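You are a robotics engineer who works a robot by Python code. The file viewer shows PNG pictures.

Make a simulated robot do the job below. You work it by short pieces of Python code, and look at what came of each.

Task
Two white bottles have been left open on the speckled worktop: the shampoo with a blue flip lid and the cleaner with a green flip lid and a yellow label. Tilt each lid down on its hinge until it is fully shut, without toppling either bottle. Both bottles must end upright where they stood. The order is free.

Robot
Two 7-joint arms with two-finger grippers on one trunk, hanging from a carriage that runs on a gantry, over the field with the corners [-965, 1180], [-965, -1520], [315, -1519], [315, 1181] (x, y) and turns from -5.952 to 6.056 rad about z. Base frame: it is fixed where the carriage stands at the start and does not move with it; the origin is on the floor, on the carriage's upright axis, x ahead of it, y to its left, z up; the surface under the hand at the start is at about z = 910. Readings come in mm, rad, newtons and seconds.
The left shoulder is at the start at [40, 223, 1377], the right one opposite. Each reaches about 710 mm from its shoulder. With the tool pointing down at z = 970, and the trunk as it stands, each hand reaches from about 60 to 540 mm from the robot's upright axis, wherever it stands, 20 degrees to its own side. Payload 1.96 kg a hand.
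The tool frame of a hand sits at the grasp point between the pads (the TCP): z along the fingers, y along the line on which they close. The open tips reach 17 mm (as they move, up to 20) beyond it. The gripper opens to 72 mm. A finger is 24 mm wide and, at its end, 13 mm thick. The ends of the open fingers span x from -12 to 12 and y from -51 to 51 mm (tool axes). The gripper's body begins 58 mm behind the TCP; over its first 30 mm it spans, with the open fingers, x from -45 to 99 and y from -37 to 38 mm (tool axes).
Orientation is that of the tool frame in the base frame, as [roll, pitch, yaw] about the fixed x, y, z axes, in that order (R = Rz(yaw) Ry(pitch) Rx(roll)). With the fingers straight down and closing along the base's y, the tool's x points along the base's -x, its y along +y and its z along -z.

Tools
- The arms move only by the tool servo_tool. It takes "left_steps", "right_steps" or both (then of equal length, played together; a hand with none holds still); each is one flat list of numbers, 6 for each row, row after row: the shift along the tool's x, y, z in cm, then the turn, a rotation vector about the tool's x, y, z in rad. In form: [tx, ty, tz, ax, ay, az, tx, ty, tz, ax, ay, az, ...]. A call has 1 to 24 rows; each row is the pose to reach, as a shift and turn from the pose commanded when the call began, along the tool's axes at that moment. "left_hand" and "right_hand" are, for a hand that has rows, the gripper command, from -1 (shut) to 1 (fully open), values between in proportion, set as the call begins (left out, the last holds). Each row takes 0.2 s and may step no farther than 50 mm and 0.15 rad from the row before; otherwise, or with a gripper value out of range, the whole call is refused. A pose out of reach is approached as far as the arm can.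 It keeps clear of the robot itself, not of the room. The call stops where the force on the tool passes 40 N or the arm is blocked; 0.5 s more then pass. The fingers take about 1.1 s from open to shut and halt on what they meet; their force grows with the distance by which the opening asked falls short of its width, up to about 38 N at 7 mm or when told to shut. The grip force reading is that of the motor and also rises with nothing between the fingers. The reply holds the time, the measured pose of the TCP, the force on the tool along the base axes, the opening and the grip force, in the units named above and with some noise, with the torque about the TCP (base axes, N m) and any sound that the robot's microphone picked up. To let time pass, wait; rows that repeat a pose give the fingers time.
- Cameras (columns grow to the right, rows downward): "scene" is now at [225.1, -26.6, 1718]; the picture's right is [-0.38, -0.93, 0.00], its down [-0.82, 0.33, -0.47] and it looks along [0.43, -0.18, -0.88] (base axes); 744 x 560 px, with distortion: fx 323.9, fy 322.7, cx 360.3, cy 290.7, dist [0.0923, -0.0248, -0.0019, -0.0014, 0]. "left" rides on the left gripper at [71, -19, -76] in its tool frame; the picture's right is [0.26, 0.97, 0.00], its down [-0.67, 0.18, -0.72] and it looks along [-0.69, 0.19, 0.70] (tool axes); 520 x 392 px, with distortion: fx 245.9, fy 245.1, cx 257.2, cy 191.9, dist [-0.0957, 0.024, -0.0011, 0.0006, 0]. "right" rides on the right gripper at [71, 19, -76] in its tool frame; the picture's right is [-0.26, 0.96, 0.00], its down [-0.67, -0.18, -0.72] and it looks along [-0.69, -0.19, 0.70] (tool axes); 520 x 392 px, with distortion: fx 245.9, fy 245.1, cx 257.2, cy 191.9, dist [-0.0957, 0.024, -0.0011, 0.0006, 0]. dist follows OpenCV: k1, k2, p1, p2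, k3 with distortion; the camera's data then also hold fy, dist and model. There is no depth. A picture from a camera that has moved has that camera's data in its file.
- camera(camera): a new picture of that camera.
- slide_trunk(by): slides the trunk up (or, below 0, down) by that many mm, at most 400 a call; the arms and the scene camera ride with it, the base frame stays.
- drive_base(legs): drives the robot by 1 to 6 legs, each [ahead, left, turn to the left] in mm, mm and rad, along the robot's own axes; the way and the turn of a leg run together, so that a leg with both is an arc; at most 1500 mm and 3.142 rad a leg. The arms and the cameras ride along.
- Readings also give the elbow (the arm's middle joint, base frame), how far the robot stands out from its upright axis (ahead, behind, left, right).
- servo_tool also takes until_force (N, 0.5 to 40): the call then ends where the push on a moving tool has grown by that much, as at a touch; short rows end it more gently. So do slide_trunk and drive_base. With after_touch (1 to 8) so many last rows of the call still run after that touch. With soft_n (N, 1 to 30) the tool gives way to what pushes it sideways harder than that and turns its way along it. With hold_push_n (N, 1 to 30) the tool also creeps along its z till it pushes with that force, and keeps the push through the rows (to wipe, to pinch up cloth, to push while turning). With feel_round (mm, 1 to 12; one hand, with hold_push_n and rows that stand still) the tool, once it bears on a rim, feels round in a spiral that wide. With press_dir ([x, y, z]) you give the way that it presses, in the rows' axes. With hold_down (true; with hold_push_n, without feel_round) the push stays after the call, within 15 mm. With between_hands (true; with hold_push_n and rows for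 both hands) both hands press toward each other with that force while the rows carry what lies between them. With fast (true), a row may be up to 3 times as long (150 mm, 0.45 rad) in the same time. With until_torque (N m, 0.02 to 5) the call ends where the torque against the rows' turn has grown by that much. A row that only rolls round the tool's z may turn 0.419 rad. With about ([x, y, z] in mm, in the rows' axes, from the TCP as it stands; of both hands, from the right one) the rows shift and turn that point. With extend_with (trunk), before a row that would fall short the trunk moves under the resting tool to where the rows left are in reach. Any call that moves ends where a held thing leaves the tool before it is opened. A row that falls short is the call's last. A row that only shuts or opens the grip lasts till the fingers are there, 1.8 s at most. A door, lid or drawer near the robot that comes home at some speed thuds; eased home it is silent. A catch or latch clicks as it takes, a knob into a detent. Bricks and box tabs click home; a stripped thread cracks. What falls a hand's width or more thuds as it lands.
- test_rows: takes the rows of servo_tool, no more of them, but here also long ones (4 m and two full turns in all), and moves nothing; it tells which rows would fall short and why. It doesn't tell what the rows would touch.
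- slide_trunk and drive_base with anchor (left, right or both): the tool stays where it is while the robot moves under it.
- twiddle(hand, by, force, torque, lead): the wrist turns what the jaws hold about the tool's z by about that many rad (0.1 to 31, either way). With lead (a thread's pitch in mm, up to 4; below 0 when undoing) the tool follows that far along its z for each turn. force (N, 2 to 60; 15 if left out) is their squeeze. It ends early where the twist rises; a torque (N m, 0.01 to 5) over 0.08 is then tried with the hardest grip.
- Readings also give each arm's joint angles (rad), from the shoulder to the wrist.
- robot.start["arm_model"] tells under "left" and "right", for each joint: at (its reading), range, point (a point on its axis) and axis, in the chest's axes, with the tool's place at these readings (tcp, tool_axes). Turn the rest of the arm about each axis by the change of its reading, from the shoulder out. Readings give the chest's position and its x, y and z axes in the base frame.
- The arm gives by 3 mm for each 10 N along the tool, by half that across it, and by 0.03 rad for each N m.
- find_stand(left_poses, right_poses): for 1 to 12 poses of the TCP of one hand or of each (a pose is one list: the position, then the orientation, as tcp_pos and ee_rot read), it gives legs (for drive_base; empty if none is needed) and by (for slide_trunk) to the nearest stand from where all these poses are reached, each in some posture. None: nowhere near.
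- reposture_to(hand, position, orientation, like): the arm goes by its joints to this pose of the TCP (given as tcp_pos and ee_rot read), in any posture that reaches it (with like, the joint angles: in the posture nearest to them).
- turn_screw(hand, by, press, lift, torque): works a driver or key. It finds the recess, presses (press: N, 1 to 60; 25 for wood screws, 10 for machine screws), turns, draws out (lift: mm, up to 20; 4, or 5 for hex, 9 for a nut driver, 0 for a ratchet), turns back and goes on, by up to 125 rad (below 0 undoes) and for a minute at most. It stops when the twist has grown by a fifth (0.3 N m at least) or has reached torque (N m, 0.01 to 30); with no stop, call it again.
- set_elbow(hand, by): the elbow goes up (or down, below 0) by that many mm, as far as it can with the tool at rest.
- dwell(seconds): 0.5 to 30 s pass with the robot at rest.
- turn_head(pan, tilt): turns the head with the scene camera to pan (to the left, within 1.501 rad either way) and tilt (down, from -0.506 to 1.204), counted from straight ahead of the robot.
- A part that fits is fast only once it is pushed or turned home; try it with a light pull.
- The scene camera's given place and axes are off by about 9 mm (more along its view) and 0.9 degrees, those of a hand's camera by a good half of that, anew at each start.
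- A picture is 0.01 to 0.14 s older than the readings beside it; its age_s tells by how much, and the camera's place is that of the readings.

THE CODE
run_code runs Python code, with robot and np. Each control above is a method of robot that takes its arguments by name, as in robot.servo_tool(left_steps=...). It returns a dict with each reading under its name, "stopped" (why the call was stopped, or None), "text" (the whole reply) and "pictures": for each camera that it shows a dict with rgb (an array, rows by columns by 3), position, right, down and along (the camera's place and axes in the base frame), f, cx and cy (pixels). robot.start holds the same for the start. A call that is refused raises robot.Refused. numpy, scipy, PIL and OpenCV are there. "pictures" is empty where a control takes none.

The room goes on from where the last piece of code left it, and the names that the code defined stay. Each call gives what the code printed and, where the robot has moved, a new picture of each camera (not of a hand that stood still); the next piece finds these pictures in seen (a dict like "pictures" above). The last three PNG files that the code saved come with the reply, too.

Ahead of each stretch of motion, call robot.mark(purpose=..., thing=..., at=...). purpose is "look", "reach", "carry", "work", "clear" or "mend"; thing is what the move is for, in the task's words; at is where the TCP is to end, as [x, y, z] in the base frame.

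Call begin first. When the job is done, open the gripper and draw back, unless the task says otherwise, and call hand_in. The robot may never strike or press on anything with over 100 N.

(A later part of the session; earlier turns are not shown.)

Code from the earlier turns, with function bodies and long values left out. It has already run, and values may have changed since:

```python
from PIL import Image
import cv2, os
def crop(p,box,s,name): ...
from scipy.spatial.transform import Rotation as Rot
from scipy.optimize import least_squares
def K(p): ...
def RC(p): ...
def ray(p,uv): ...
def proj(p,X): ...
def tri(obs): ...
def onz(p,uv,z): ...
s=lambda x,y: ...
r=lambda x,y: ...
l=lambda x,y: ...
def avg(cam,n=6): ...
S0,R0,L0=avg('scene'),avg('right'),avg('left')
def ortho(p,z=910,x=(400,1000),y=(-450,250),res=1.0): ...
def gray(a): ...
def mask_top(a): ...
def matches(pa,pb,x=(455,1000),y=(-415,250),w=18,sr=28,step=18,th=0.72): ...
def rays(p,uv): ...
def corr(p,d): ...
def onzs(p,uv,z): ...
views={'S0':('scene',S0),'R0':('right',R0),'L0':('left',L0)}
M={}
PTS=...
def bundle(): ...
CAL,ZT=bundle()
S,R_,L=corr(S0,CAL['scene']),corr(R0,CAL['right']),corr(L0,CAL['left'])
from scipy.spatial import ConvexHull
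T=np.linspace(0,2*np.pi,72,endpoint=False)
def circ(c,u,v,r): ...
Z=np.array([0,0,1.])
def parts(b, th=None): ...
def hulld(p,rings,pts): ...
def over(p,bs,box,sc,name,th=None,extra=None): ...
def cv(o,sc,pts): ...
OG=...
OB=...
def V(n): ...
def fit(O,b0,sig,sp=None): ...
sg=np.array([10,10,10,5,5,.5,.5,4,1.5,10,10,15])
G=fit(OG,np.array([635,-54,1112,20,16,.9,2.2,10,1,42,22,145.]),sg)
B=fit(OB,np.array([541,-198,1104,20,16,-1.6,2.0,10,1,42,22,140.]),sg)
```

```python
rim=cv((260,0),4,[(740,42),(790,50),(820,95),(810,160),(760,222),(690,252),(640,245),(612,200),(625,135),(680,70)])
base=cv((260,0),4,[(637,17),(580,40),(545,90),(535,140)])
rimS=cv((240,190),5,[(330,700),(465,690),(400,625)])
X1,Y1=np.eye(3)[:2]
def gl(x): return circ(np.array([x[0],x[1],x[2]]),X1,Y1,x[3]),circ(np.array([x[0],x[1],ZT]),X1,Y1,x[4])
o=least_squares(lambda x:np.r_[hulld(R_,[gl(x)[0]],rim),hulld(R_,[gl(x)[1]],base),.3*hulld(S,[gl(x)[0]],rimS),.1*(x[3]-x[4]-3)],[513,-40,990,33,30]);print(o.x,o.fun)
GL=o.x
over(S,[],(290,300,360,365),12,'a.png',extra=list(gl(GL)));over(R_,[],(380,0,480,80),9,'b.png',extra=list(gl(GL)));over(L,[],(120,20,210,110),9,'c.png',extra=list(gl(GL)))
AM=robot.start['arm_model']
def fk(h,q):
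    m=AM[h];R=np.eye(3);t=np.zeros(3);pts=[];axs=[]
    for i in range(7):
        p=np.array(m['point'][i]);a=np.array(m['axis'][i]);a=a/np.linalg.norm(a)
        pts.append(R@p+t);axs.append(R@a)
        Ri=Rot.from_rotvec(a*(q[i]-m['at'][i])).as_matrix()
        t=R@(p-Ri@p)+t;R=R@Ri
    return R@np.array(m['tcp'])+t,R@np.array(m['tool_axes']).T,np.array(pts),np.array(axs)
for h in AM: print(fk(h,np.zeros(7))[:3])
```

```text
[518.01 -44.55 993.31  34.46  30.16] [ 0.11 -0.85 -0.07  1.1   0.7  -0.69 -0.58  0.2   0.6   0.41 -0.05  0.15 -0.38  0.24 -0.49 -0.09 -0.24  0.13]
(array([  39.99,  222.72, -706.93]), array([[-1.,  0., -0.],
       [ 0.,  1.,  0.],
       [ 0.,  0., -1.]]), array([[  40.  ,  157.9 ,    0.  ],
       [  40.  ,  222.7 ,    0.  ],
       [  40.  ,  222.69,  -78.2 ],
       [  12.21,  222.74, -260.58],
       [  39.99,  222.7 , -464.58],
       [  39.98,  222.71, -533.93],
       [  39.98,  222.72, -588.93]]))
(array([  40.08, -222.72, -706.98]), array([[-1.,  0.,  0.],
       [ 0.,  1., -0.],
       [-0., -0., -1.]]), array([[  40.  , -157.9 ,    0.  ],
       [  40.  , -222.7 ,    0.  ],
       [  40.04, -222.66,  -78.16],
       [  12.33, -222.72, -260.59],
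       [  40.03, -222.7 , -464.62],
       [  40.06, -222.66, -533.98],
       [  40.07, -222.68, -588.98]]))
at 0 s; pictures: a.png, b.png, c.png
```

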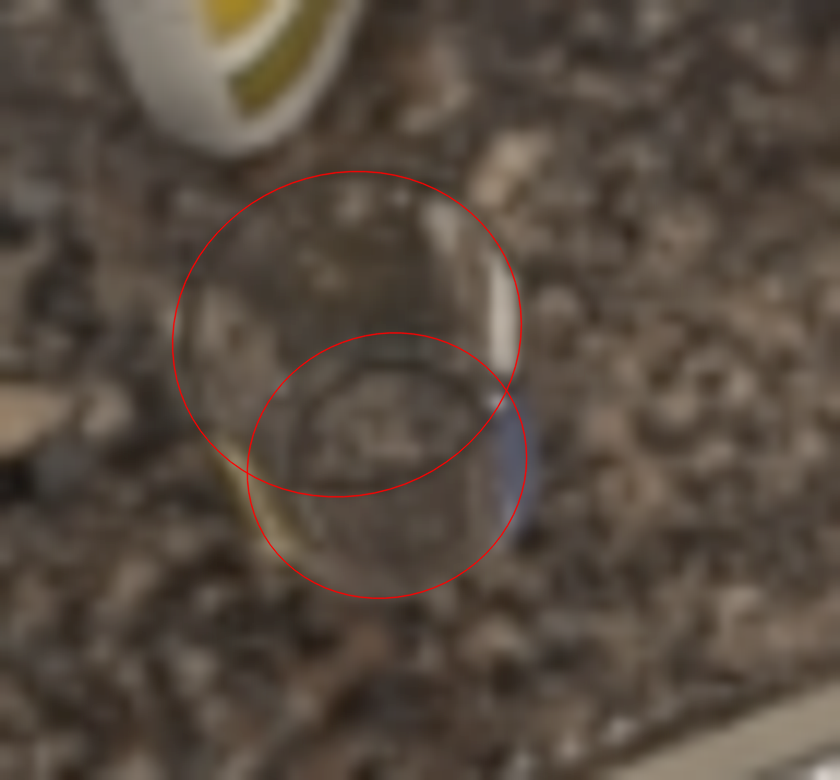

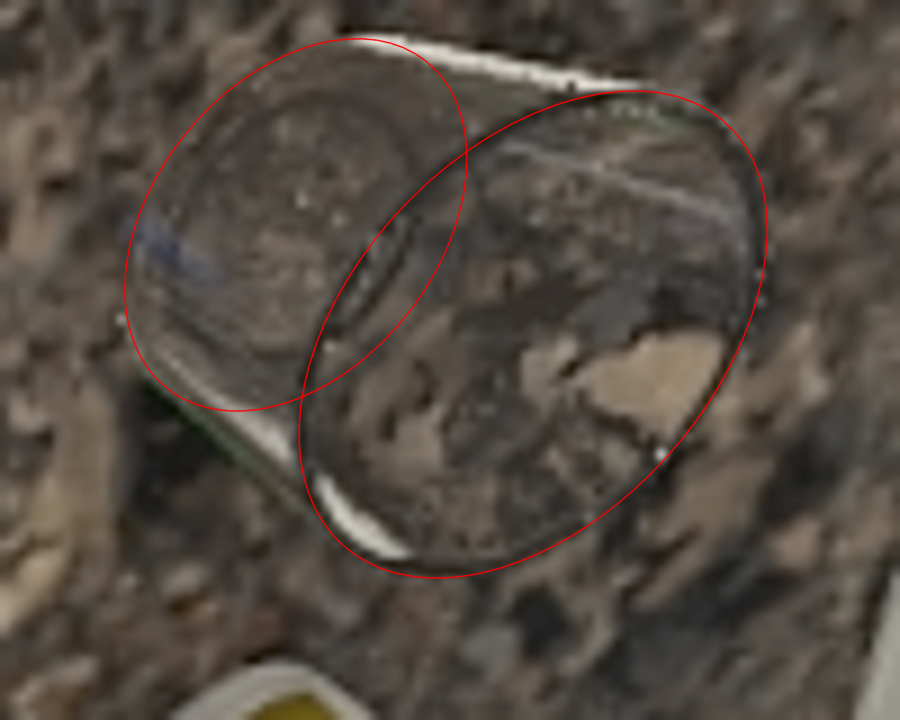

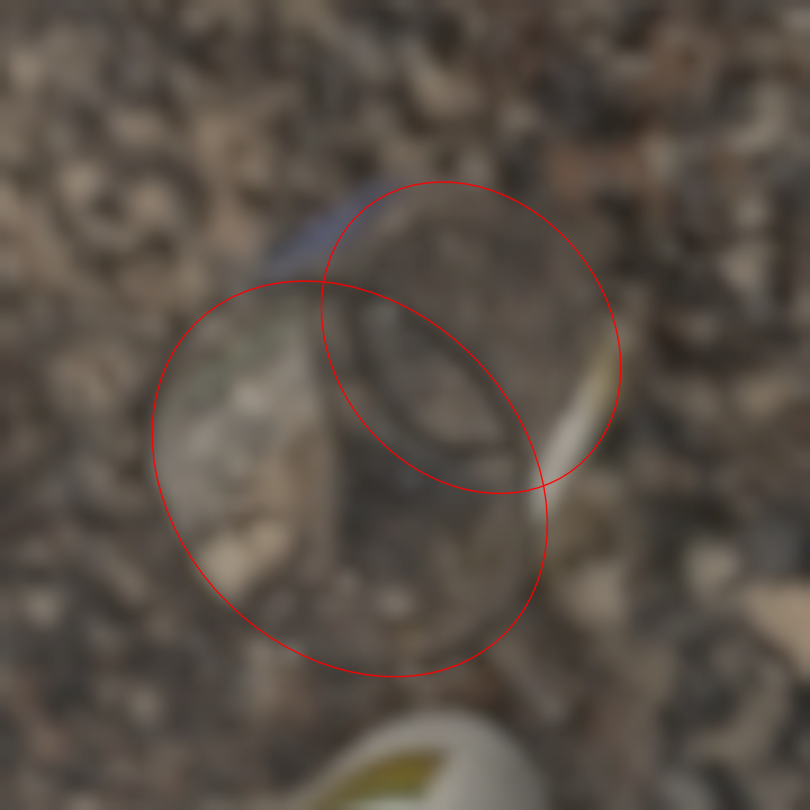

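```python
def ev(b): e=np.array([np.cos(b[5]),np.sin(b[5]),0]);return e
def frame(z,x):
    z=np.array(z,float);z/=np.linalg.norm(z);x=np.array(x,float);x=x-z*(x@z);x/=np.linalg.norm(x);return np.c_[x,np.cross(z,x),z]
def dvec(b):
    d=np.cross(Z,ev(b));return d if d[0]>0 else -d
def holdpose(b,al=10,back=0,z=1037,up=1):
    d=dvec(b);al=np.radians(al);zz=d*np.cos(al)-Z*np.sin(al)
    return np.array([b[0],b[1],z])-zz*back,frame(zz,up*Z)
def pushpose(b,off=0,z=1140,lean=0):
    d=dvec(b);a=np.radians(lean)
    return np.array([b[0],b[1],z])+ev(b)*off,frame(-Z*np.cos(a)+d*np.sin(a),-d)
def ik(h,p,R,base,q0,w=0.02,it=60):
    Rb=Rot.from_euler('z',base[3]).as_matrix();p=Rb.T@(p-np.array(base[:3]));R=Rb.T@R
    rg=np.array(AM[h]['range']);mid=rg.mean(1);hw=(rg[:,1]-rg[:,0])/2;q=np.array(q0,float)
    for i in range(it):
        t,Rt,pts,ax=fk(h,q);e=np.r_[(p-t)/200,Rot.from_matrix(R@Rt.T).as_rotvec()]
        J=np.r_[np.cross(ax,t-pts).T/200,ax.T];Ji=J.T@np.linalg.inv(J@J.T+1e-3*np.eye(6))
        g=-((q-mid)/hw)**5*(0.25 if i<it-8 else 0)
        dq=Ji@e+(np.eye(7)-Ji@J)@g;dq*=min(1,.4/abs(dq).max());q=np.clip(q+dq,rg[:,0]+.02,rg[:,1]-.02)
    return q,np.linalg.norm(e),np.min(np.minimum(q-rg[:,0],rg[:,1]-q)),(Rb@pts.T).T+base[:3]
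rng=np.random.default_rng(0)
def iks(h,p,R,base,n=10):
    rg=np.array(AM[h]['range']);out=[]
    for i in range(n):
        q,e,m,pts=ik(h,p,R,base,AM[h]['at'] if i==0 else rng.uniform(rg[:,0],rg[:,1]))
        if e<.01 and not any(abs(q-o[0]).max()<.3 for o in out): out.append((q,m,pts[3]))
    return out
import time;t=time.time()
for base in ([180,-180,1377,0],[150,-150,1377,0.],[170,-200,1500,0.],[170,-200,1280,0.]):
    print('BASE',base)
    for nm,h,(p,R) in [('holdG','left',holdpose(G)),('holdB','left',holdpose(B)),('pushG','right',pushpose(G,55,lean=15)),('pushB','right',pushpose(B,55))]:
        for o in iks(h,p,R,np.array(base,float),8): print(' ',nm,o[0],round(o[1],2),o[2].round())
print(time.time()-t)
```

```text
BASE [180, -180, 1377, 0]
  holdG [ 0.92  0.75  1.12  1.48 -0.77  0.04  1.18] 0.7 [ 379.  201. 1242.]
  holdG [ 0.21 -0.34 -2.31  1.34  1.3   0.5  -0.41] 0.06 [ 292.  -24. 1134.]
  holdG [ 0.67  0.79  1.55  1.52 -0.53 -0.06  1.  ] 0.93 [ 345.  209. 1218.]
  holdB [ 0.06 -0.01  1.86  1.43 -1.17  0.18  0.13] 0.3 [ 244.   14. 1118.]
  holdB [ 1.01 -0.16  1.03  1.4   1.26  1.87 -2.95] 0.06 [ 427.  -23. 1231.]
  holdB [ 1.26 -0.25  0.49  1.58 -0.38  1.78  2.23] 0.16 [ 451.  -33. 1278.]
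  pushB [ 2.09  0.14  0.9   1.84  0.88 -0.35  0.16] 0.54 [ 455. -417. 1491.]
BASE [150, -150, 1377, 0.0]
  holdG [ 0.95  0.62  1.15  1.35 -0.71  0.06  1.24] 0.75 [ 368.  203. 1235.]
  holdB [ 0.34 -0.1   1.58  1.15 -1.3   0.45  0.39] 0.17 [ 275.   18. 1135.]
  holdB [ 1.19 -0.26  0.54  1.37 -0.55  1.65  1.99] 0.14 [ 412.   -7. 1263.]
  pushB [ 2.09  0.19  0.82  1.75  0.85 -0.4   0.03] 0.59 [ 425. -401. 1490.]
BASE [170, -200, 1500, 0.0]
  holdG [ 0.47  0.27  1.8   0.47 -0.56 -0.67  1.06] 0.43 [ 333.   67. 1273.]
  holdB [ 0.53 -0.21  0.5   0.51 -0.94  1.16  1.73] 0.19 [ 318.  -44. 1270.]
  holdB [ 0.11 -0.32  2.24  0.47 -0.96 -0.4   0.54] 0.08 [ 253.  -80. 1263.]
  pushB [ 1.66  0.02  0.88  1.5   0.88 -0.14  0.01] 0.42 [ 471. -406. 1506.]
BASE [170, -200, 1280, 0.0]
  holdG [ 1.3   0.96  0.97  1.83 -0.64  0.15  1.24] 0.68 [ 368.  223. 1219.]
  holdG [ 0.97  1.03  1.44  1.85 -0.42  0.09  1.12] 0.66 [ 339.  231. 1188.]
  holdG [ 1.52  0.82  0.61  1.81 -0.85  0.22  1.37] 0.61 [ 398.  203. 1247.]
  holdG [ 0.21 -0.23 -2.51  1.72  1.35  0.52  0.11] 0.05 [ 286.  -20. 1033.]
  holdB [ 1.56 -0.07  0.67  1.98 -0.32  1.86  2.17] 0.15 [ 469.  -12. 1255.]
  pushB [ 2.32  0.1   0.98  1.76  0.94 -0.65  0.15] 0.5 [ 412. -426. 1447.]
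  pushB [ 2.47 -0.    0.76  1.8   0.6  -0.73  0.29] 0.4 [ 387. -404. 1472.]
7.720316171646118
at 0 s; pictures: none, as the robot has not moved
```

```python
qL=[.8,.6,1.3,1.4,-.7,0,1.1];qR=[2.1,.1,.9,1.5,.9,-.4,.1]
def ev_stand(base,poses):
    out=[]
    for h,(p,R) in poses:
        q,e,m,pts=ik(h,p,R,np.array(base,float),qL if h=='left' else qR,it=30)
        out.append(m if e<.01 else -e)
    return np.array(out)
PG=[('left',holdpose(G)),('left',holdpose(G,back=100)),('right',pushpose(G,50,1150,10)),('right',pushpose(G,-5,1140,10))]
PB=[('left',holdpose(B)),('left',holdpose(B,back=100)),('right',pushpose(B,50,1145,0)),('right',pushpose(B,-5,1135,0))]
res=[];t=time.time()
for x in (120,180,240):
  for y in (-300,-220,-140,-60):
    for hd in (-.3,0,.3):
      for z in (1377,):
        g=ev_stand([x,y,z,hd],PG);b=ev_stand([x,y,z,hd],PB);res.append(([x,y,z,hd],g,b))
print(time.time()-t)
for key in (lambda r:-min(r[1].min(),r[2].min()),lambda r:-r[1].min(),lambda r:-r[2].min()):
    for r_ in sorted(res,key=key)[:7]: print(*r_)
    print()
```

```text
9.66551399230957
[240, -140, 1377, 0.3] [0.85 0.69 0.08 0.27] [0.2  0.37 0.03 0.18]
[120, -140, 1377, 0.3] [ 0.47  0.92 -0.07  0.1 ] [-0.06  0.22  0.55  0.6 ]
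[180, -140, 1377, 0.3] [ 0.7   0.89 -0.13  0.23] [0.11 0.29 0.27 0.41]
[240, -60, 1377, 0] [ 0.66  0.54 -0.11  0.19] [-0.33 -0.12  0.23  0.31]
[120, -220, 1377, 0.3] [ 0.61  0.95 -0.46 -0.33] [0.34 0.37 0.59 0.54]
[180, -60, 1377, 0] [ 0.78  0.64 -0.47  0.08] [-0.37 -0.14  0.51  0.59]
[120, -60, 1377, 0] [ 0.73  0.76 -0.48 -0.29] [-0.26 -0.16  0.63  0.61]

[240, -60, 1377, 0.3] [0.64 0.7  0.38 0.51] [-0.51  0.04 -0.16  0.02]
[180, -60, 1377, 0.3] [0.5  0.87 0.32 0.5 ] [-0.95 -0.16  0.21  0.27]
[120, -60, 1377, 0.3] [0.24 0.74 0.17 0.43] [-3.47 -0.42  0.49  0.55]
[240, -140, 1377, 0.3] [0.85 0.69 0.08 0.27] [0.2  0.37 0.03 0.18]
[120, -140, 1377, 0.3] [ 0.47  0.92 -0.07  0.1 ] [-0.06  0.22  0.55  0.6 ]
[240, -60, 1377, 0] [ 0.66  0.54 -0.11  0.19] [-0.33 -0.12  0.23  0.31]
[180, -140, 1377, 0.3] [ 0.7   0.89 -0.13  0.23] [0.11 0.29 0.27 0.41]

[180, -220, 1377, 0.3] [ 0.86  0.89 -0.69 -0.37] [0.37 0.39 0.45 0.57]
[120, -220, 1377, 0.3] [ 0.61  0.95 -0.46 -0.33] [0.34 0.37 0.59 0.54]
[180, -300, 1377, 0.3] [ 0.94  0.87 -0.93 -0.88] [0.41 0.38 0.5  0.31]
[240, -300, 1377, 0.3] [ 0.88  0.83 -1.08 -0.89] [0.39 0.36 0.48 0.3 ]
[120, -300, 1377, 0.3] [ 0.43  0.92 -0.85 -0.69] [0.5  0.39 0.47 0.26]
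[240, -220, 1377, 0] [ 0.66  0.55 -1.35 -0.97] [0.3  0.29 0.44 0.26]
[240, -140, 1377, 0] [ 0.66  0.53 -0.8  -0.3 ] [0.25 0.3  0.33 0.48]
at 0 s; pictures: none, as the robot has not moved
```

```python
res=[];t=time.time()
for x in (140,190,240):
  for y in (-300,-250,-200,-150):
    for hd in (.4,.55,.7):
      for z in (1330,1377):
        g=ev_stand([x,y,z,hd],PG);b=ev_stand([x,y,z,hd],PB);res.append(([x,y,z,hd],g,b))
print(time.time()-t)
for r_ in sorted(res,key=lambda r:-min(r[1].min(),r[2].min()))[:14]: print(*r_)
```

```text
14.420405626296997
[190, -150, 1377, 0.4] [0.63 0.94 0.12 0.34] [0.13 0.34 0.15 0.29]
[190, -150, 1330, 0.4] [0.72 0.75 0.12 0.34] [0.17 0.34 0.12 0.26]
[190, -200, 1377, 0.55] [0.5  0.9  0.16 0.37] [0.25 0.45 0.1  0.27]
[140, -200, 1330, 0.55] [0.37 0.82 0.1  0.33] [0.18 0.41 0.28 0.43]
[190, -250, 1377, 0.7] [0.14 0.73 0.2  0.41] [0.33 0.51 0.08 0.28]
[190, -200, 1330, 0.55] [0.61 0.95 0.15 0.37] [0.29 0.45 0.07 0.24]
[190, -250, 1330, 0.7] [0.42 0.82 0.19 0.4 ] [0.37 0.5  0.05 0.25]
[140, -150, 1330, 0.4] [0.55 0.95 0.04 0.28] [0.09 0.27 0.34 0.47]
[190, -300, 1330, 0.7] [0.42 0.84 0.04 0.18] [0.51 0.5  0.21 0.43]
[140, -150, 1377, 0.4] [0.42 0.86 0.04 0.29] [-0.02  0.26  0.36  0.49]
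[190, -150, 1377, 0.55] [0.42 0.82 0.38 0.51] [ 0.06  0.34 -0.03  0.14]
[140, -200, 1377, 0.55] [-0.05  0.73  0.1   0.34] [0.12 0.4  0.3  0.46]
[240, -300, 1330, 0.7] [ 0.68  1.02 -0.06  0.2 ] [0.57 0.37 0.07 0.31]
[240, -300, 1377, 0.7] [ 0.56  0.92 -0.07  0.2 ] [0.58 0.5  0.1  0.34]
at 0 s; pictures: none, as the robot has not moved
```

```python
st1=[200,-70,1377,.3]
print(ev_stand(st1,PG))
for h,(p,R) in PG: 
    q,e,m,pts=ik(h,p,R,np.array(st1,float),qL if h=='left' else qR);print(h,q,pts[3])
def leg(cur,tgt):
    dth=tgt[2]-cur[2];a=cur[2]+dth/2;d=np.array(tgt[:2])-np.array(cur[:2])
    v=np.array([[np.cos(a),np.sin(a)],[-np.sin(a),np.cos(a)]])@d/np.sinc(dth/2/np.pi)
    return [float(v[0]),float(v[1]),float(dth)]
lg=leg([0,0,0],[200,-70,.3]);print(lg)
robot.mark(purpose='reach',thing='cleaner bottle',at=[557,9,1054])
st=robot.drive_base(legs=[lg]);print(st['text'])
```

```text
[0.58 0.82 0.31 0.48]
left [ 0.87  0.17  1.25  1.22 -0.52  0.08  1.08] [ 351.78  229.82 1201.39]
left [ 0.89  0.53  1.15  1.69 -0.64  0.14  0.92] [ 309.39  311.86 1218.35]
right [ 2.03 -0.1   0.73  1.3   0.95 -0.54  0.8 ] [ 520.98 -158.46 1471.63]
right [ 2.1   0.07  0.76  1.66  0.92 -0.36  0.92] [ 529.12 -199.75 1490.75]
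[187.9977451676985, -99.47421080869447, 0.3]
time: 1.9
left_tcp_pos: [569.9, 136.6, 1316.6]
left_ee_rot: [-3.141, -0.002, -2.843]
left_force: [0.1, 0.4, 0.7]
left_wrist_torque: [0.0, 0.03, -0.04]
left_grip_width: 71.9
left_grasp_force: 0.0
left_joint angles: [2.63, -0.054, 0.503, 1.569, 0.408, -1.059, 0.108]
left_elbow: [321.4, 173.5, 1590.4]
right_tcp_pos: [705.1, -214.7, 1298.3]
right_ee_rot: [-3.141, -0.001, -2.842]
right_force: [-0.1, -0.5, 0.7]
right_wrist_torque: [0.02, -0.01, 0.04]
right_grip_width: 71.9
right_grasp_force: 0.0
right_joint angles: [2.445, 0.421, 0.539, 1.403, 1.152, -0.857, -0.826]
right_elbow: [496.0, -306.8, 1550.4]
trunk travel left (down, up): [-700.0, 140.0]
robot x, y, heading: [199.4, -69.4, 0.3]
stands out: [490.0, 94.0, 280.0, 388.0]
chest position: [197.9, -70.0, 1376.6]
chest axes: [[0.9556, 0.2946, 0.0001], [-0.2946, 0.9556, 0.0], [-0.0001, 0.0, 1.0]]
head pan, tilt: [-0.387, 1.082]
at 2 s; pictures: scene, right, left
```

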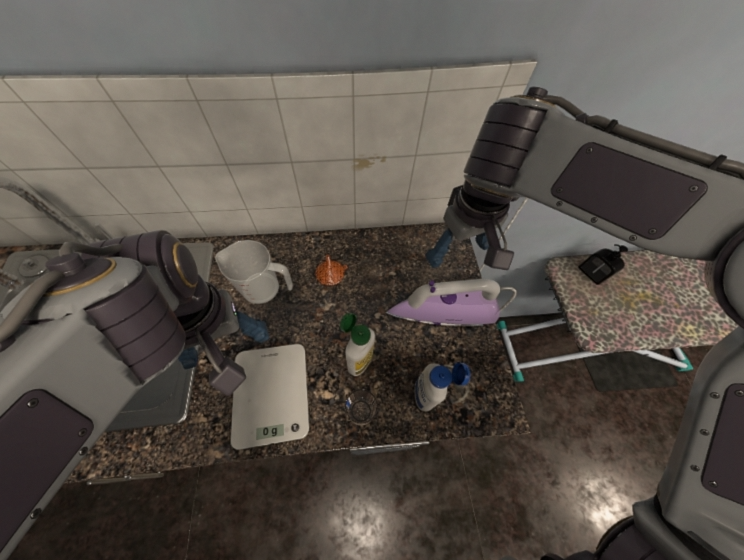

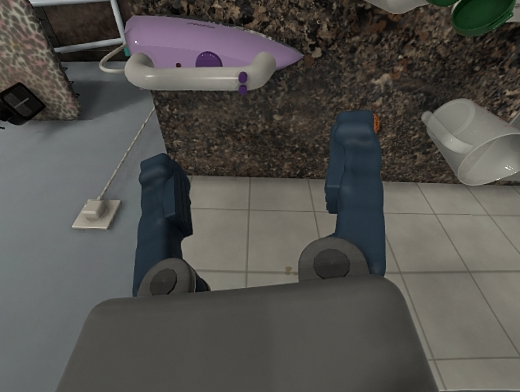

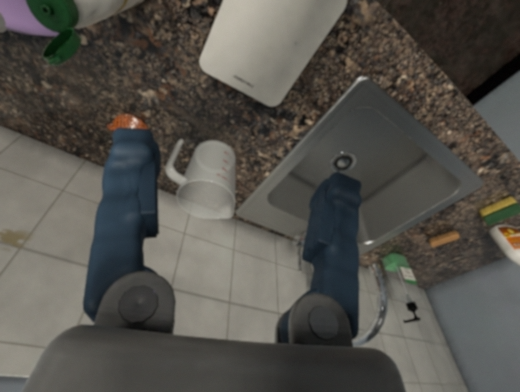

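```python
S1,R1,L1=avg('scene'),avg('right'),avg('left')
views.update(S1=('scene',S1),R1=('right',R1),L1=('left',L1))
for a,b in [('S0','S1'),('S1','R0'),('S1','R1'),('S1','L1'),('R0','R1'),('L0','L1'),('S1','L0')]:
    M[a,b]=matches(views[a][1],views[b][1])[::2];print(a,b,len(M[a,b]))
CAL,ZT=bundle()
G=fit(OG,G,sg);B=fit(OB,B,sg)
over(V('S1'),[G,B],(330,300,490,425),7,'a.png');over(V('R1'),[G],(370,0,520,60),7,'b.png');over(V('L1'),[G],(0,0,150,80),7,'c.png')
```

```text
S0 S1 190
S1 R0 66
S1 R1 113
S1 L1 103
R0 R1 28
L0 L1 71
S1 L0 104
rms 0.6721225901328997 z 909.2785369353859
[ 0.11 -0.71 -1.86  1.32 -0.16  0.22  0.29  1.17 -0.21  2.44  0.34  0.04  2.43 -1.64 -0.09  1.84  0.53  1.09 -0.24]
rms 0.9368579295193736 [ 638.06  -50.08 1114.04   19.87   13.35    0.88    1.9     5.96    1.01   39.39   23.01  143.91] psi 50.6582086842354 th 108.87537696292286
rms 0.994045012104885 [ 545.01 -195.87 1104.07   20.18   15.63   -1.66    1.94    9.3    -0.13   38.26   22.1   140.15] psi -95.02883865217305 th 111.06924074225184
at 2 s; pictures: a.png, b.png, c.png
```

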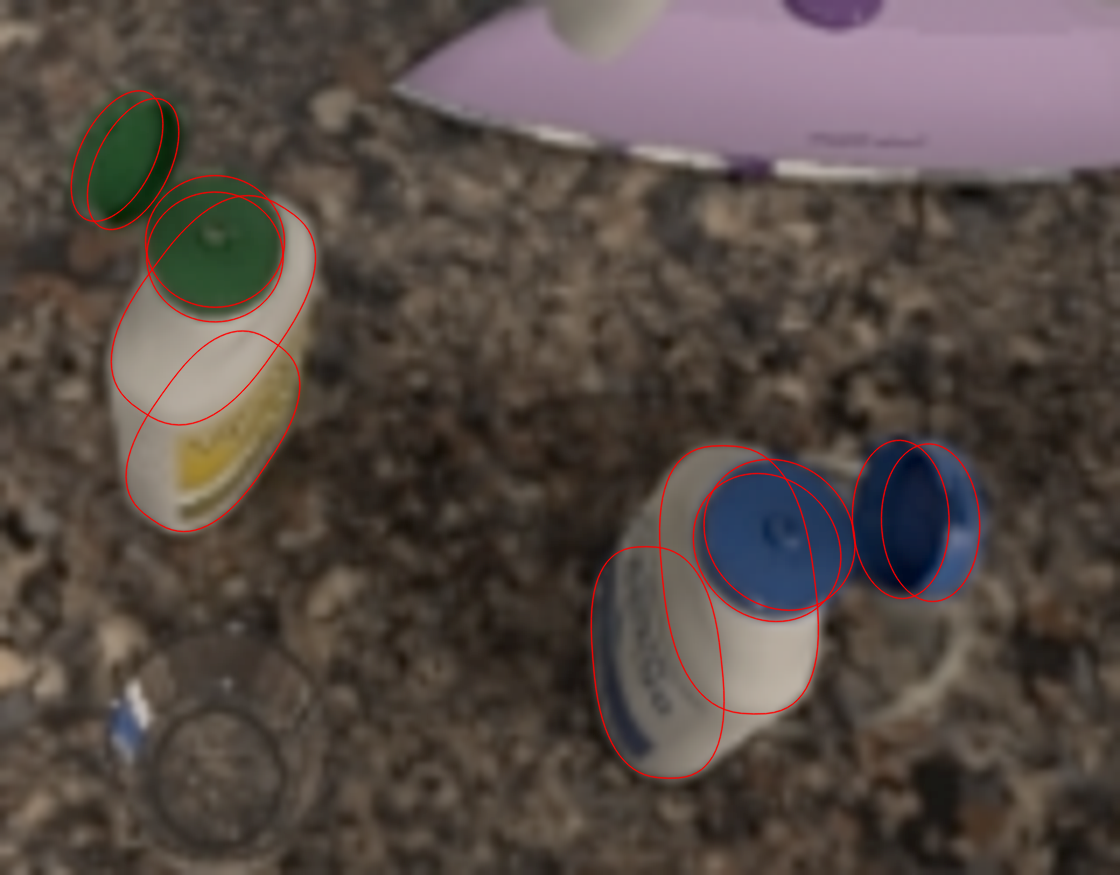

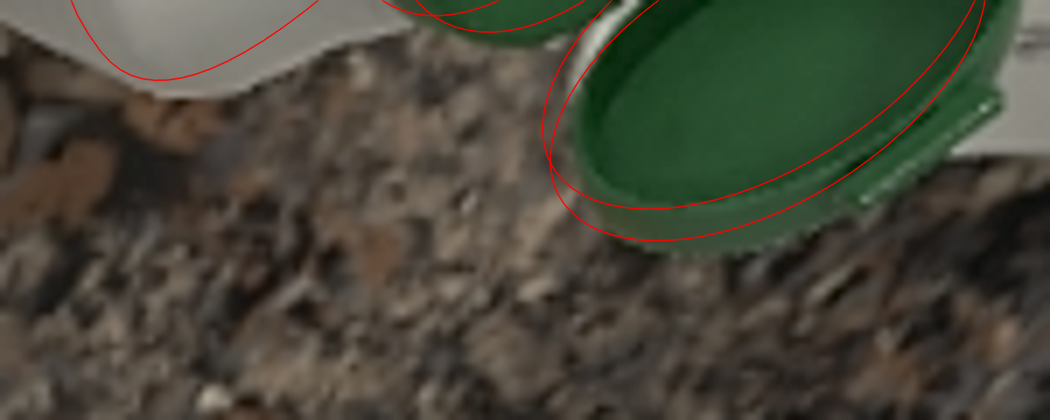

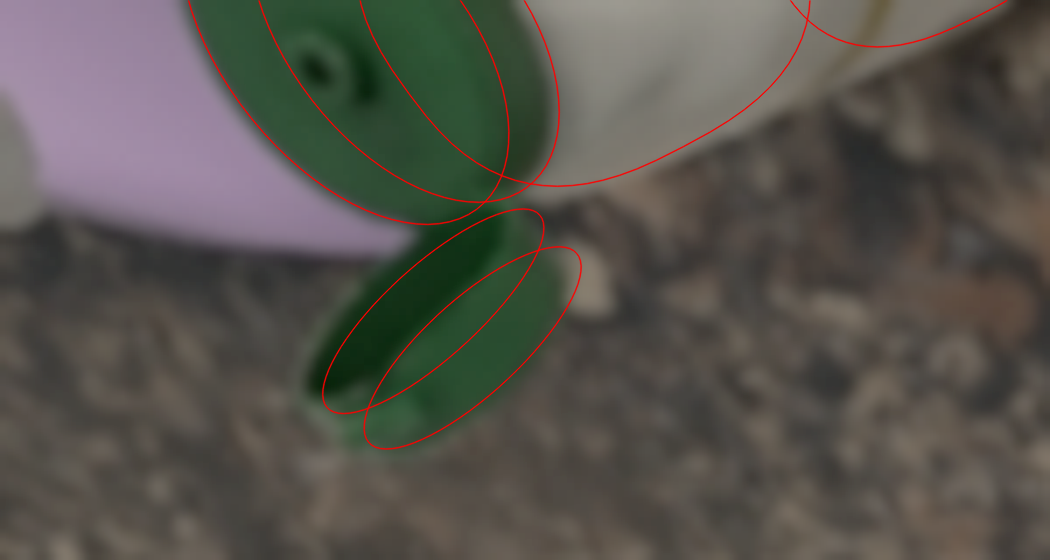

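```python
VC={}
def V(n):
    c,p=views[n]; q=corr(p,CAL[c]); return wcorr(q,VC.get(n,np.zeros(6)))
def wcorr(p,d):
    q=dict(p);q['position']=p['position']+d[:3];q['right'],q['down'],q['along']=RC(p)@Rot.from_rotvec(d[3:]).as_matrix().T;return q
def standc(p,d):
    q=dict(p);Rz=Rot.from_euler('z',d[2]).as_matrix();c=np.array([550,-100,0.]);q['position']=c+Rz@(p['position']-c)+[d[0],d[1],0];q['right'],q['down'],q['along']=RC(p)@Rz.T;return q
STAND={'S0':0,'R0':0,'L0':0,'S1':1,'R1':1,'L1':1}
UN={}
def bundle(ref=1):
    global CAL,ZT,VC,VV
    idx={'scene':0,'right':6,'left':12};names=list(views);sts=[k for k in set(STAND.values()) if k!=ref]
    sig=np.array([4,4,7,.009,.009,.009]+[2.5,2.5,4,.005,.005,.005]*2+[2]+[.6,.6,.6,.002,.002,.002]*len(names)+[3,3,.004]*len(sts))
    for k,m in M.items():
        if len(m) and (k not in UN or len(UN[k][0])!=len(m)): UN[k]=[rays(views[k[i]][1],m[:,i])@RC(views[k[i]][1]).T for i in (0,1)]
    def mk(x):
        Vv={}
        for i,n in enumerate(names):
            c,p=views[n];q=wcorr(corr(p,x[idx[c]:idx[c]+6]),x[19+6*i:25+6*i])
            if STAND[n]!=ref: j=19+6*len(names)+3*sts.index(STAND[n]);q=standc(q,x[j:j+3])
            Vv[n]=q
        return Vv
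    def oz(p,d,z): d=d@RC(p);o=p['position'];return o+d*((z-o[2])/d[:,2])[:,None]
    def f(x):
        x=x*sig;Vv=mk(x);z=910+x[18];res=[]
        for (a,b),m in M.items():
            if len(m): res.append((oz(Vv[a],UN[a,b][0],z)-oz(Vv[b],UN[a,b][1],z))[:,:2].ravel()/1.5)
        for pt in PTS:
            X,_=tri([(Vv[n],uv) for n,uv in pt.items()])
            for n,uv in pt.items(): res.append((proj(Vv[n],X)[0]-uv)/0.5)
        res=np.concatenate(res); res=np.sign(res)*np.sqrt(np.log1p(res**2))
        return np.r_[res,x/sig]
    o=least_squares(f,np.zeros(len(sig)),max_nfev=25);x=o.x*sig
    print('rms',np.sqrt(np.mean(o.fun[:-len(sig)]**2)),'z',910+x[18]);print(o.x[:19],'views',abs(o.x[19:19+6*len(names)]).max(),'stand',x[19+6*len(names):]*np.tile([1,1,1000],len(sts)))
    CAL={c:x[i:i+6] for c,i in idx.items()};ZT=910+x[18];VV=mk(x)
def V(n): return VV[n]
PTS[0].update(S1=cv((330,300),7,[(213,236)])[0],L1=cv((0,0),7,[(316,68)])[0]);PTS[1].update(S1=cv((330,300),7,[(783,530)])[0])
bundle()
OG+=[('R1','lid',cv((370,0),7,[(572,110),(600,215),(690,257),(780,245),(1020,10)])),('L1','lid',cv((0,0),7,[(305,385),(380,460),(480,415),(565,300),(555,250),(400,250)])),
('L1','cap',cv((0,0),7,[(185,5),(260,135),(400,225),(530,180),(555,100),(520,5)]))]
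G=fit(OG,G,sg);B=fit(OB,B,sg)
print([tri([(V(n),uv) for n,uv in pt.items()]) for pt in PTS[:2]])
over(V('S1'),[G,B],(330,300,490,425),7,'a.png');over(V('R1'),[G],(370,0,520,60),7,'b.png');over(V('L1'),[G],(0,0,150,80),7,'c.png')
```

```text
rms 0.3652405900558924 z 911.2451624213205
[ 0.09 -0.45 -0.8   1.09 -0.53  0.08  0.26  0.98  0.45  1.96  1.24  0.39  0.63 -1.93  0.65  1.17  0.72  1.06  0.62] views 1.1848779534780196 stand [2.75 2.52 0.6 ]
rms 1.3134151851210016 [ 639.45  -51.67 1115.33   19.31   14.46    0.89    1.85    9.37    0.99   38.68   22.96  143.23] psi 51.04562939962804 th 106.19788754721597
rms 0.8535812010235839 [ 547.11 -195.8  1105.21   19.8    15.58   -1.66    1.94    8.89   -0.18   37.55   21.84  141.06] psi -95.00605299523927 th 111.38553407229372
[(array([ 639.3 ,  -51.83, 1119.08]), array([0.35, 0.69, 0.79, 1.19])), (array([ 546.64, -196.06, 1108.17]), array([1.33, 1.12, 0.22]))]
at 2 s; pictures: a.png, b.png, c.png
```

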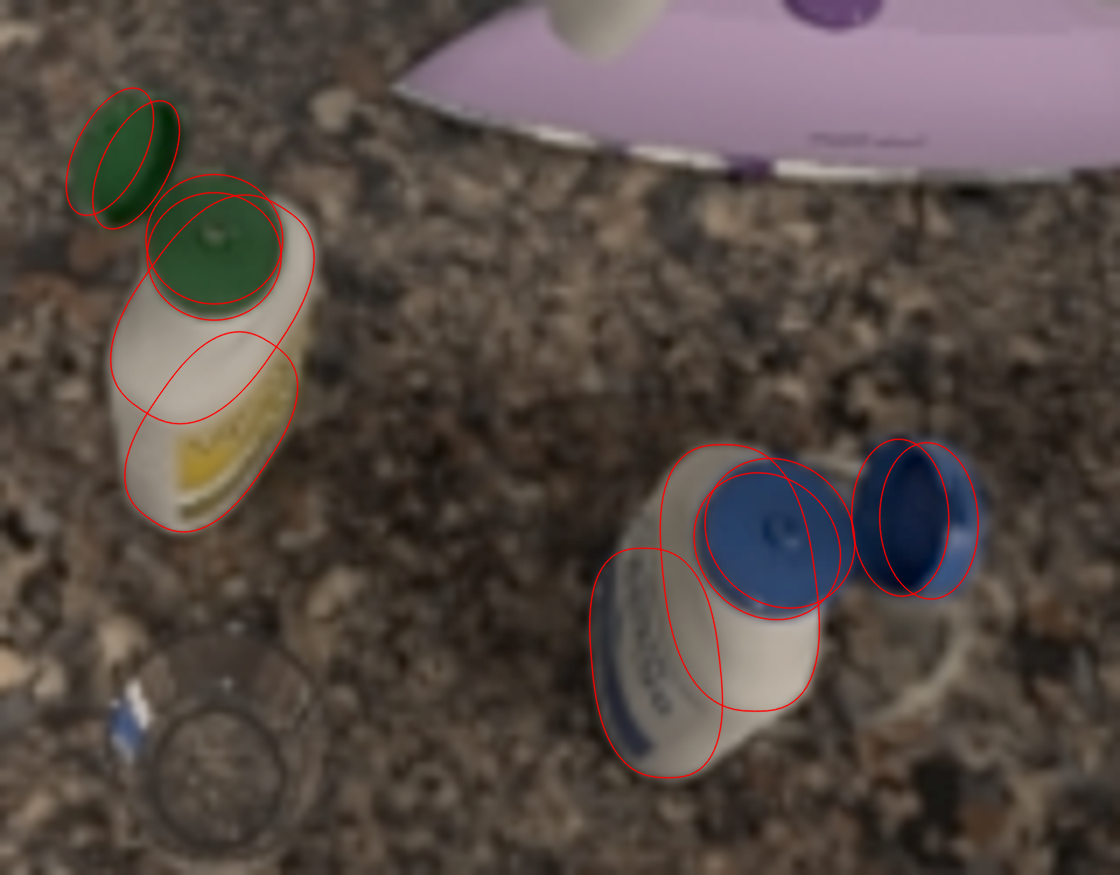

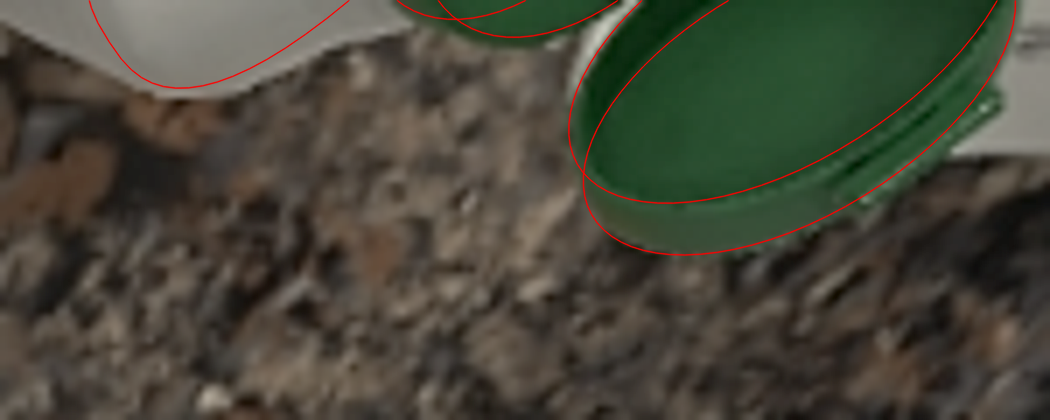

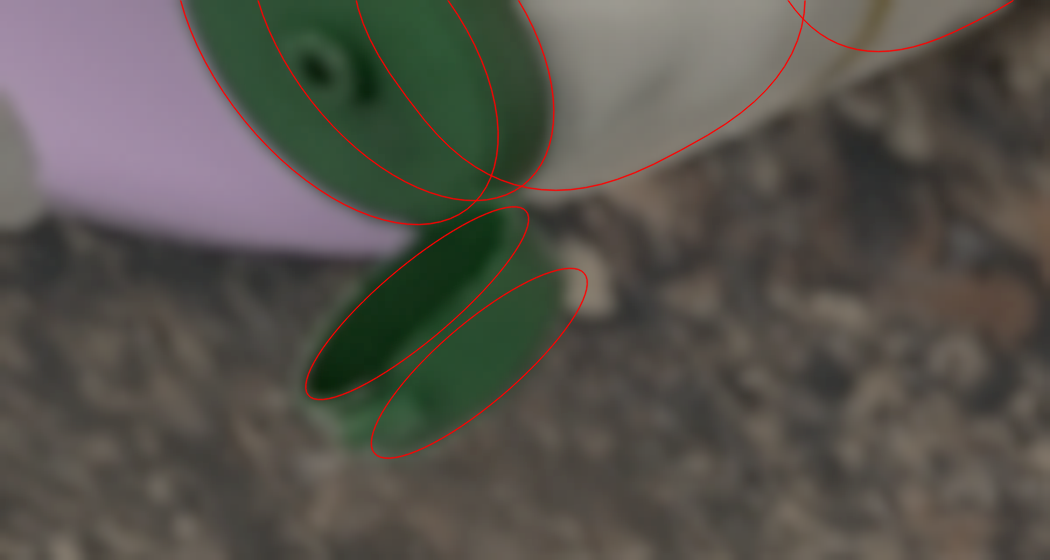

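```python
from scipy.spatial.transform import Slerp
def pose(st,h): return np.array(st[h+'_tcp_pos'],float),Rot.from_euler('xyz',st[h+'_ee_rot']).as_matrix()
def rows(cur,ps):
    p0,R0_=cur;return [float(v) for p,R in ps for v in np.r_[R0_.T@(p-p0)/10,Rot.from_matrix(R0_.T@R).as_rotvec()]]
def steps(cur,ps):
    a=[cur]+list(ps);return np.array([[np.linalg.norm(a[i+1][0]-a[i][0]),Rot.from_matrix(a[i][1].T@a[i+1][1]).magnitude()] for i in range(len(ps))])
def basep(st): c=st['chest position'];return np.array([c[0],c[1],c[2],st['robot x, y, heading'][2]])
def fkw(h,q,base):
    t,R,pts,_=fk(h,q);Rb=Rot.from_euler('z',base[3]).as_matrix();return Rb@t+base[:3],Rb@R,pts@Rb.T+base[:3]
base=basep(st);curL,curR=pose(st,'left'),pose(st,'right')
tl=holdpose(G,al=10,back=90,z=1039)
q1,e,m,pts=ik('left',*tl,base,qL);q0=np.array(st['left_joint angles']);print(q1,e,m)
print('total',Rot.from_matrix(curL[1].T@tl[1]).magnitude())
js=[fkw('left',q0+(q1-q0)*u,base) for u in np.linspace(0,1,13)]
for p,R,pp in js: print(p,R[:,2],R[:,0],pp[3])
print(steps(curL,[j[:2] for j in js[1:]]).sum(0))
for lean in (0,5,10):
  for off,z in ((62,1200),(62,1155),(0,1140)):
    print(lean,off,ik('right',*pushpose(G,off,z,lean),base,qR)[:3])
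```

```text
[ 0.9   0.49  1.16  1.64 -0.62  0.14  0.96] 1.3974577732981894e-15 0.8430816589350885
total 2.404038558852142
[ 568.25  137.73 1316.32] [-0. -0. -1.] [-0.96 -0.29  0.  ] [ 320.06  172.21 1590.93]
[ 575.26  109.23 1271.04] [-0.02 -0.14 -0.99] [-0.96 -0.28  0.06] [ 344.83  190.84 1568.7 ]
[ 576.67   77.45 1231.79] [-0.04 -0.29 -0.96] [-0.95 -0.27  0.12] [ 366.08  208.47 1542.26]
[ 574.35   44.59 1199.93] [-0.05 -0.44 -0.9 ] [-0.94 -0.29  0.19] [ 383.2   224.89 1512.26]
[ 570.39   13.03 1175.76] [-0.04 -0.59 -0.81] [-0.91 -0.32  0.28] [ 395.72  239.94 1479.44]
[ 566.74  -14.87 1158.55] [-0.01 -0.72 -0.7 ] [-0.85 -0.36  0.38] [ 403.25  253.49 1444.62]
[ 564.89  -36.99 1146.59] [ 0.05 -0.82 -0.57] [-0.78 -0.39  0.49] [ 405.58  265.44 1408.66]
[ 565.54  -51.64 1137.55] [ 0.13 -0.89 -0.44] [-0.67 -0.41  0.62] [ 402.62  275.77 1372.47]
[ 568.49  -57.71 1128.75] [ 0.24 -0.91 -0.32] [-0.54 -0.41  0.74] [ 394.43  284.46 1336.96]
[ 572.61  -54.72 1117.65] [ 0.37 -0.9  -0.23] [-0.38 -0.38  0.84] [ 381.23  291.57 1302.99]
[ 575.98  -42.83 1102.23] [ 0.51 -0.84 -0.17] [-0.21 -0.32  0.92] [ 363.36  297.19 1271.4 ]
[ 576.16  -22.83 1081.28] [ 0.65 -0.75 -0.15] [-0.03 -0.23  0.97] [ 341.3   301.43 1242.93]
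[ 570.52    4.06 1054.63] [ 0.77 -0.62 -0.17] [ 0.14 -0.11  0.98] [ 315.65  304.47 1218.23]
[375.45   2.59]
0 62 (array([ 2.1 , -0.09,  0.67,  1.14,  0.85, -0.84,  0.71]), np.float64(1.733104320965296e-15), np.float64(0.31219665382526507))
0 62 (array([ 1.98, -0.08,  0.69,  1.12,  0.85, -0.74,  0.71]), np.float64(1.1129310544518662e-15), np.float64(0.3194777404941893))
0 0 (array([ 2.05,  0.14,  0.76,  1.55,  0.85, -0.49,  0.8 ]), np.float64(1.2994757329327846e-15), np.float64(0.546289538287313))
5 62 (array([ 2.11, -0.13,  0.67,  1.16,  0.9 , -0.79,  0.73]), np.float64(9.299063129283379e-16), np.float64(0.27182065132501937))
5 62 (array([ 1.99, -0.12,  0.68,  1.14,  0.9 , -0.68,  0.72]), np.float64(1.1536146264887596e-15), np.float64(0.2793967219715864))
5 0 (array([ 2.07,  0.09,  0.76,  1.57,  0.88, -0.44,  0.83]), np.float64(7.173110356017829e-16), np.float64(0.4963797217122932))
10 62 (array([ 2.12, -0.17,  0.66,  1.18,  0.94, -0.73,  0.74]), np.float64(6.471781656842527e-16), np.float64(0.22879929993358056))
10 62 (array([ 2.  , -0.17,  0.68,  1.15,  0.95, -0.62,  0.74]), np.float64(1.0595898478117446e-15), np.float64(0.23607204899858167))
10 0 (array([ 2.08,  0.04,  0.75,  1.58,  0.92, -0.39,  0.87]), np.float64(2.912864220236468e-16), np.float64(0.44300977987769974))
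at 2 s; pictures: none, as the robot has not moved
```

```python
def boxpts(x,y,z,n=5): return np.array([[a,b,c] for a in np.linspace(*x,n) for b in np.linspace(*y,n) for c in np.linspace(*z,n)])
def gpts(w=72):
    h=w/2
    return np.vstack([boxpts((-12,12),(h,h+15),(-15,20)),boxpts((-12,12),(-h-15,-h),(-15,20)),boxpts((-15,15),(h,h+22),(-58,-15)),boxpts((-15,15),(-h-22,-h),(-58,-15)),boxpts((-45,99),(-40,40),(-100,-58),8),boxpts((-50,50),(-50,50),(-200,-100),6)])
def obst(b,th=None):
    pp=parts(b,th);o=[g for v in pp.values() for g in v]
    lo,hi=pp['body'];o+=[lo+(hi-lo)*u for u in np.linspace(0,1,12)];o+=[hi+(pp['cap'][1]-hi)*u for u in np.linspace(0,1,5)]
    return np.vstack(o)
glass=np.vstack([circ(np.array([GL[0]+3,GL[1]+2,z]),X1,Y1,35) for z in (995,975,950)])
from scipy.spatial import cKDTree
def clear(ps,obs,w=72):
    t=cKDTree(obs);g=gpts(w);return np.array([t.query(g@R.T+p)[0].min() for p,R in ps])
def ease(n,k=.25):
    v=np.minimum(1,np.minimum(np.arange(n)+.7,n-np.arange(n)-.3)/(k*n));return np.cumsum(v)/v.sum()
def path(a,b,n,ctrl=None,k=.2):
    sl=Slerp([0,1],Rot.from_matrix([a[1],b[1]]));c=(a[0]+b[0])/2 if ctrl is None else np.array(ctrl,float)
    return [((1-u)**2*a[0]+2*u*(1-u)*c+u*u*b[0],sl(min(u,1)).as_matrix()) for u in ease(n,k)]
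pl=path(curL,tl,21,ctrl=[535,45,1150],k=.15)
tr=pushpose(G,64,1205);pr=path(curR,tr,21,ctrl=[690,-60,1285])
print(steps(curL,pl).max(0),steps(curR,pr).max(0))
print(clear(pl,obst(G)).round(),clear(pl,glass).round(),clear(pr,obst(G),30).round(),sep='\n')
print(np.array([cKDTree(gpts()@R.T+p).query(gpts(30)@R2.T+p2)[0].min() for (p,R),(p2,R2) in zip(pl,pr)]).round())
print(robot.test_rows(left_steps=rows(curL,pl),right_steps=rows(curR,pr))['text'])
```

```text
[19.96  0.13] [16.61  0.06]
[188. 180. 166. 151. 137. 123. 111.  99.  88.  79.  71.  64.  58.  54.  53.  54.  53.  47.  43.  41.  40.]
[315. 306. 293. 279. 264. 242. 221. 199. 178. 157. 138. 120. 104.  90.  79.  70.  63.  56.  49.  41.  37.]
[197. 191. 182. 171. 157. 145. 134. 123. 113. 104.  97.  90.  83.  76.  68.  59.  50.  43.  37.  33.  32.]
[264. 255. 240. 221. 193. 167. 144. 125. 108.  96.  88.  83.  83.  83.  84.  86.  89.  94. 100. 104. 105.]
every row is in reach
at 2 s; pictures: scene
```

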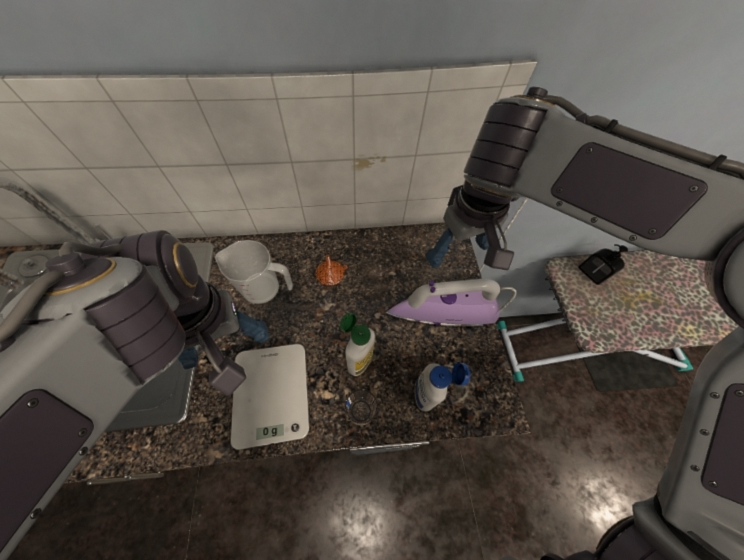

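```python
robot.mark(purpose='reach',thing='cleaner bottle and its green lid',at=tl[0].round().tolist())
st=robot.servo_tool(left_steps=rows(curL,pl),right_steps=rows(curR,pr),left_hand=1,right_hand=-1);print(st['text'])
cmdL,cmdR=tl,tr
print(tl[0],tr[0])
```

```text
time: 6.8
left_tcp_pos: [570.6, 5.3, 1054.9]
left_ee_rot: [-3.121, -1.395, -0.699]
left_force: [-0.6, -0.2, 0.9]
left_wrist_torque: [0.01, -0.01, -0.02]
left_grip_width: 71.9
left_grasp_force: 0.1
left_joint angles: [0.988, 0.456, 1.019, 1.627, -0.717, 0.182, 1.026]
left_elbow: [331.1, 299.1, 1228.6]
right_tcp_pos: [679.5, -2.4, 1203.6]
right_ee_rot: [-3.14, -0.001, 2.46]
right_force: [-0.6, -0.6, 1.2]
right_wrist_torque: [0.01, -0.03, 0.0]
right_grip_width: 0.2
right_grasp_force: 36.1
right_joint angles: [1.974, -0.075, 0.908, 0.956, 1.223, -0.719, 0.429]
right_elbow: [520.7, -162.0, 1463.1]
left joints allow a turn about the tool's z of: [4.712, -2.793]
right joints allow a turn about the tool's z of: [2.793, -4.712]
trunk travel left (down, up): [-700.0, 140.0]
robot x, y, heading: [199.9, -69.6, 0.301]
stands out: [528.0, 94.0, 388.0, 282.0]
chest position: [198.3, -70.3, 1376.6]
chest axes: [[0.9555, 0.295, 0.0], [-0.295, 0.9555, 0.0], [0.0, 0.0, 1.0]]
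head pan, tilt: [-0.387, 1.082]
[ 570.52    4.06 1054.63] [ 679.68   -1.9  1205.  ]
at 7 s; pictures: scene, right, left
```

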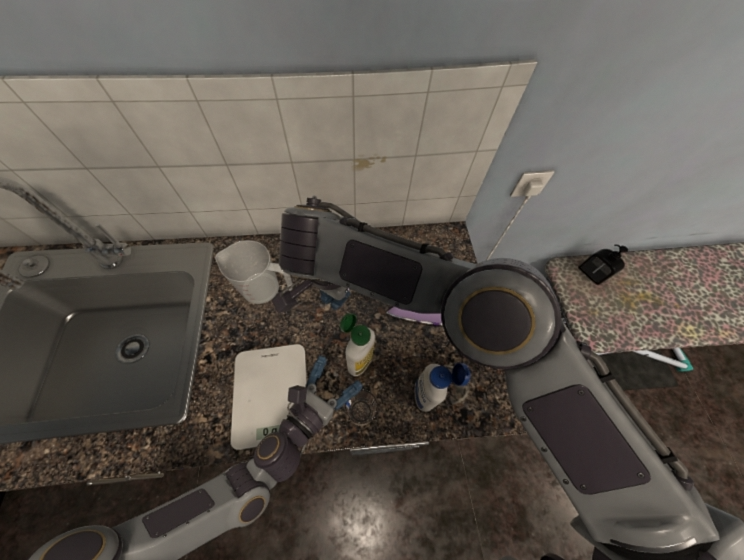

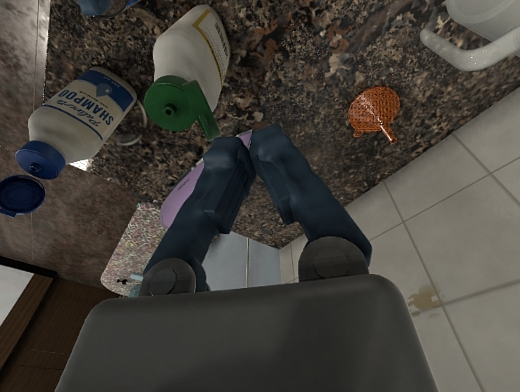

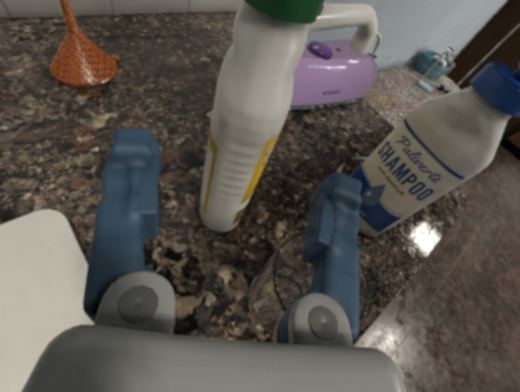

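```python
S2,R2,L2=avg('scene',3),avg('right'),avg('left')
views.update(R2=('right',R2),L2=('left',L2));STAND.update(R2=1,L2=1)
for a,b in [('S1','R2'),('S1','L2'),('R2','L2'),('R0','R2'),('R0','L2'),('R1','R2')]:
    M[a,b]=matches(views[a][1],views[b][1])[::2];print(a,b,len(M[a,b]))
bundle()
G=fit(OG,G,sg);B=fit(OB,B,sg)
over(V('R2'),[G,B],(120,0,300,170),6,'a.png');over(V('L2'),[G,B],(150,0,380,250),4,'b.png');over(V('R2'),[B],(0,50,150,230),6,'c.png')
```

```text
S1 R2 88
S1 L2 89
R2 L2 58
R0 R2 45
R0 L2 29
R1 R2 73
rms 0.3296304203483617 z 909.9363912846892
[-0.62  0.4  -1.34  0.91 -0.58  0.36  1.16  0.72 -0.29  2.24  1.17  0.83  2.4  -2.45  0.26  1.58  0.51  1.55 -0.03] views 1.494272548541745 stand [1.51 1.05 0.63]
rms 1.2953272502157671 [ 636.88  -49.33 1115.11   19.34   14.54    0.89    1.85    9.3     1.08   38.65   23.06  144.14] psi 51.15772817321431 th 106.0932686853937
rms 0.824754694331656 [ 544.68 -194.31 1104.71   19.91   15.47   -1.65    1.95    8.62   -0.2    37.58   21.99  141.58] psi -94.64159412135504 th 111.49087395742264
at 7 s; pictures: a.png, b.png, c.png
```

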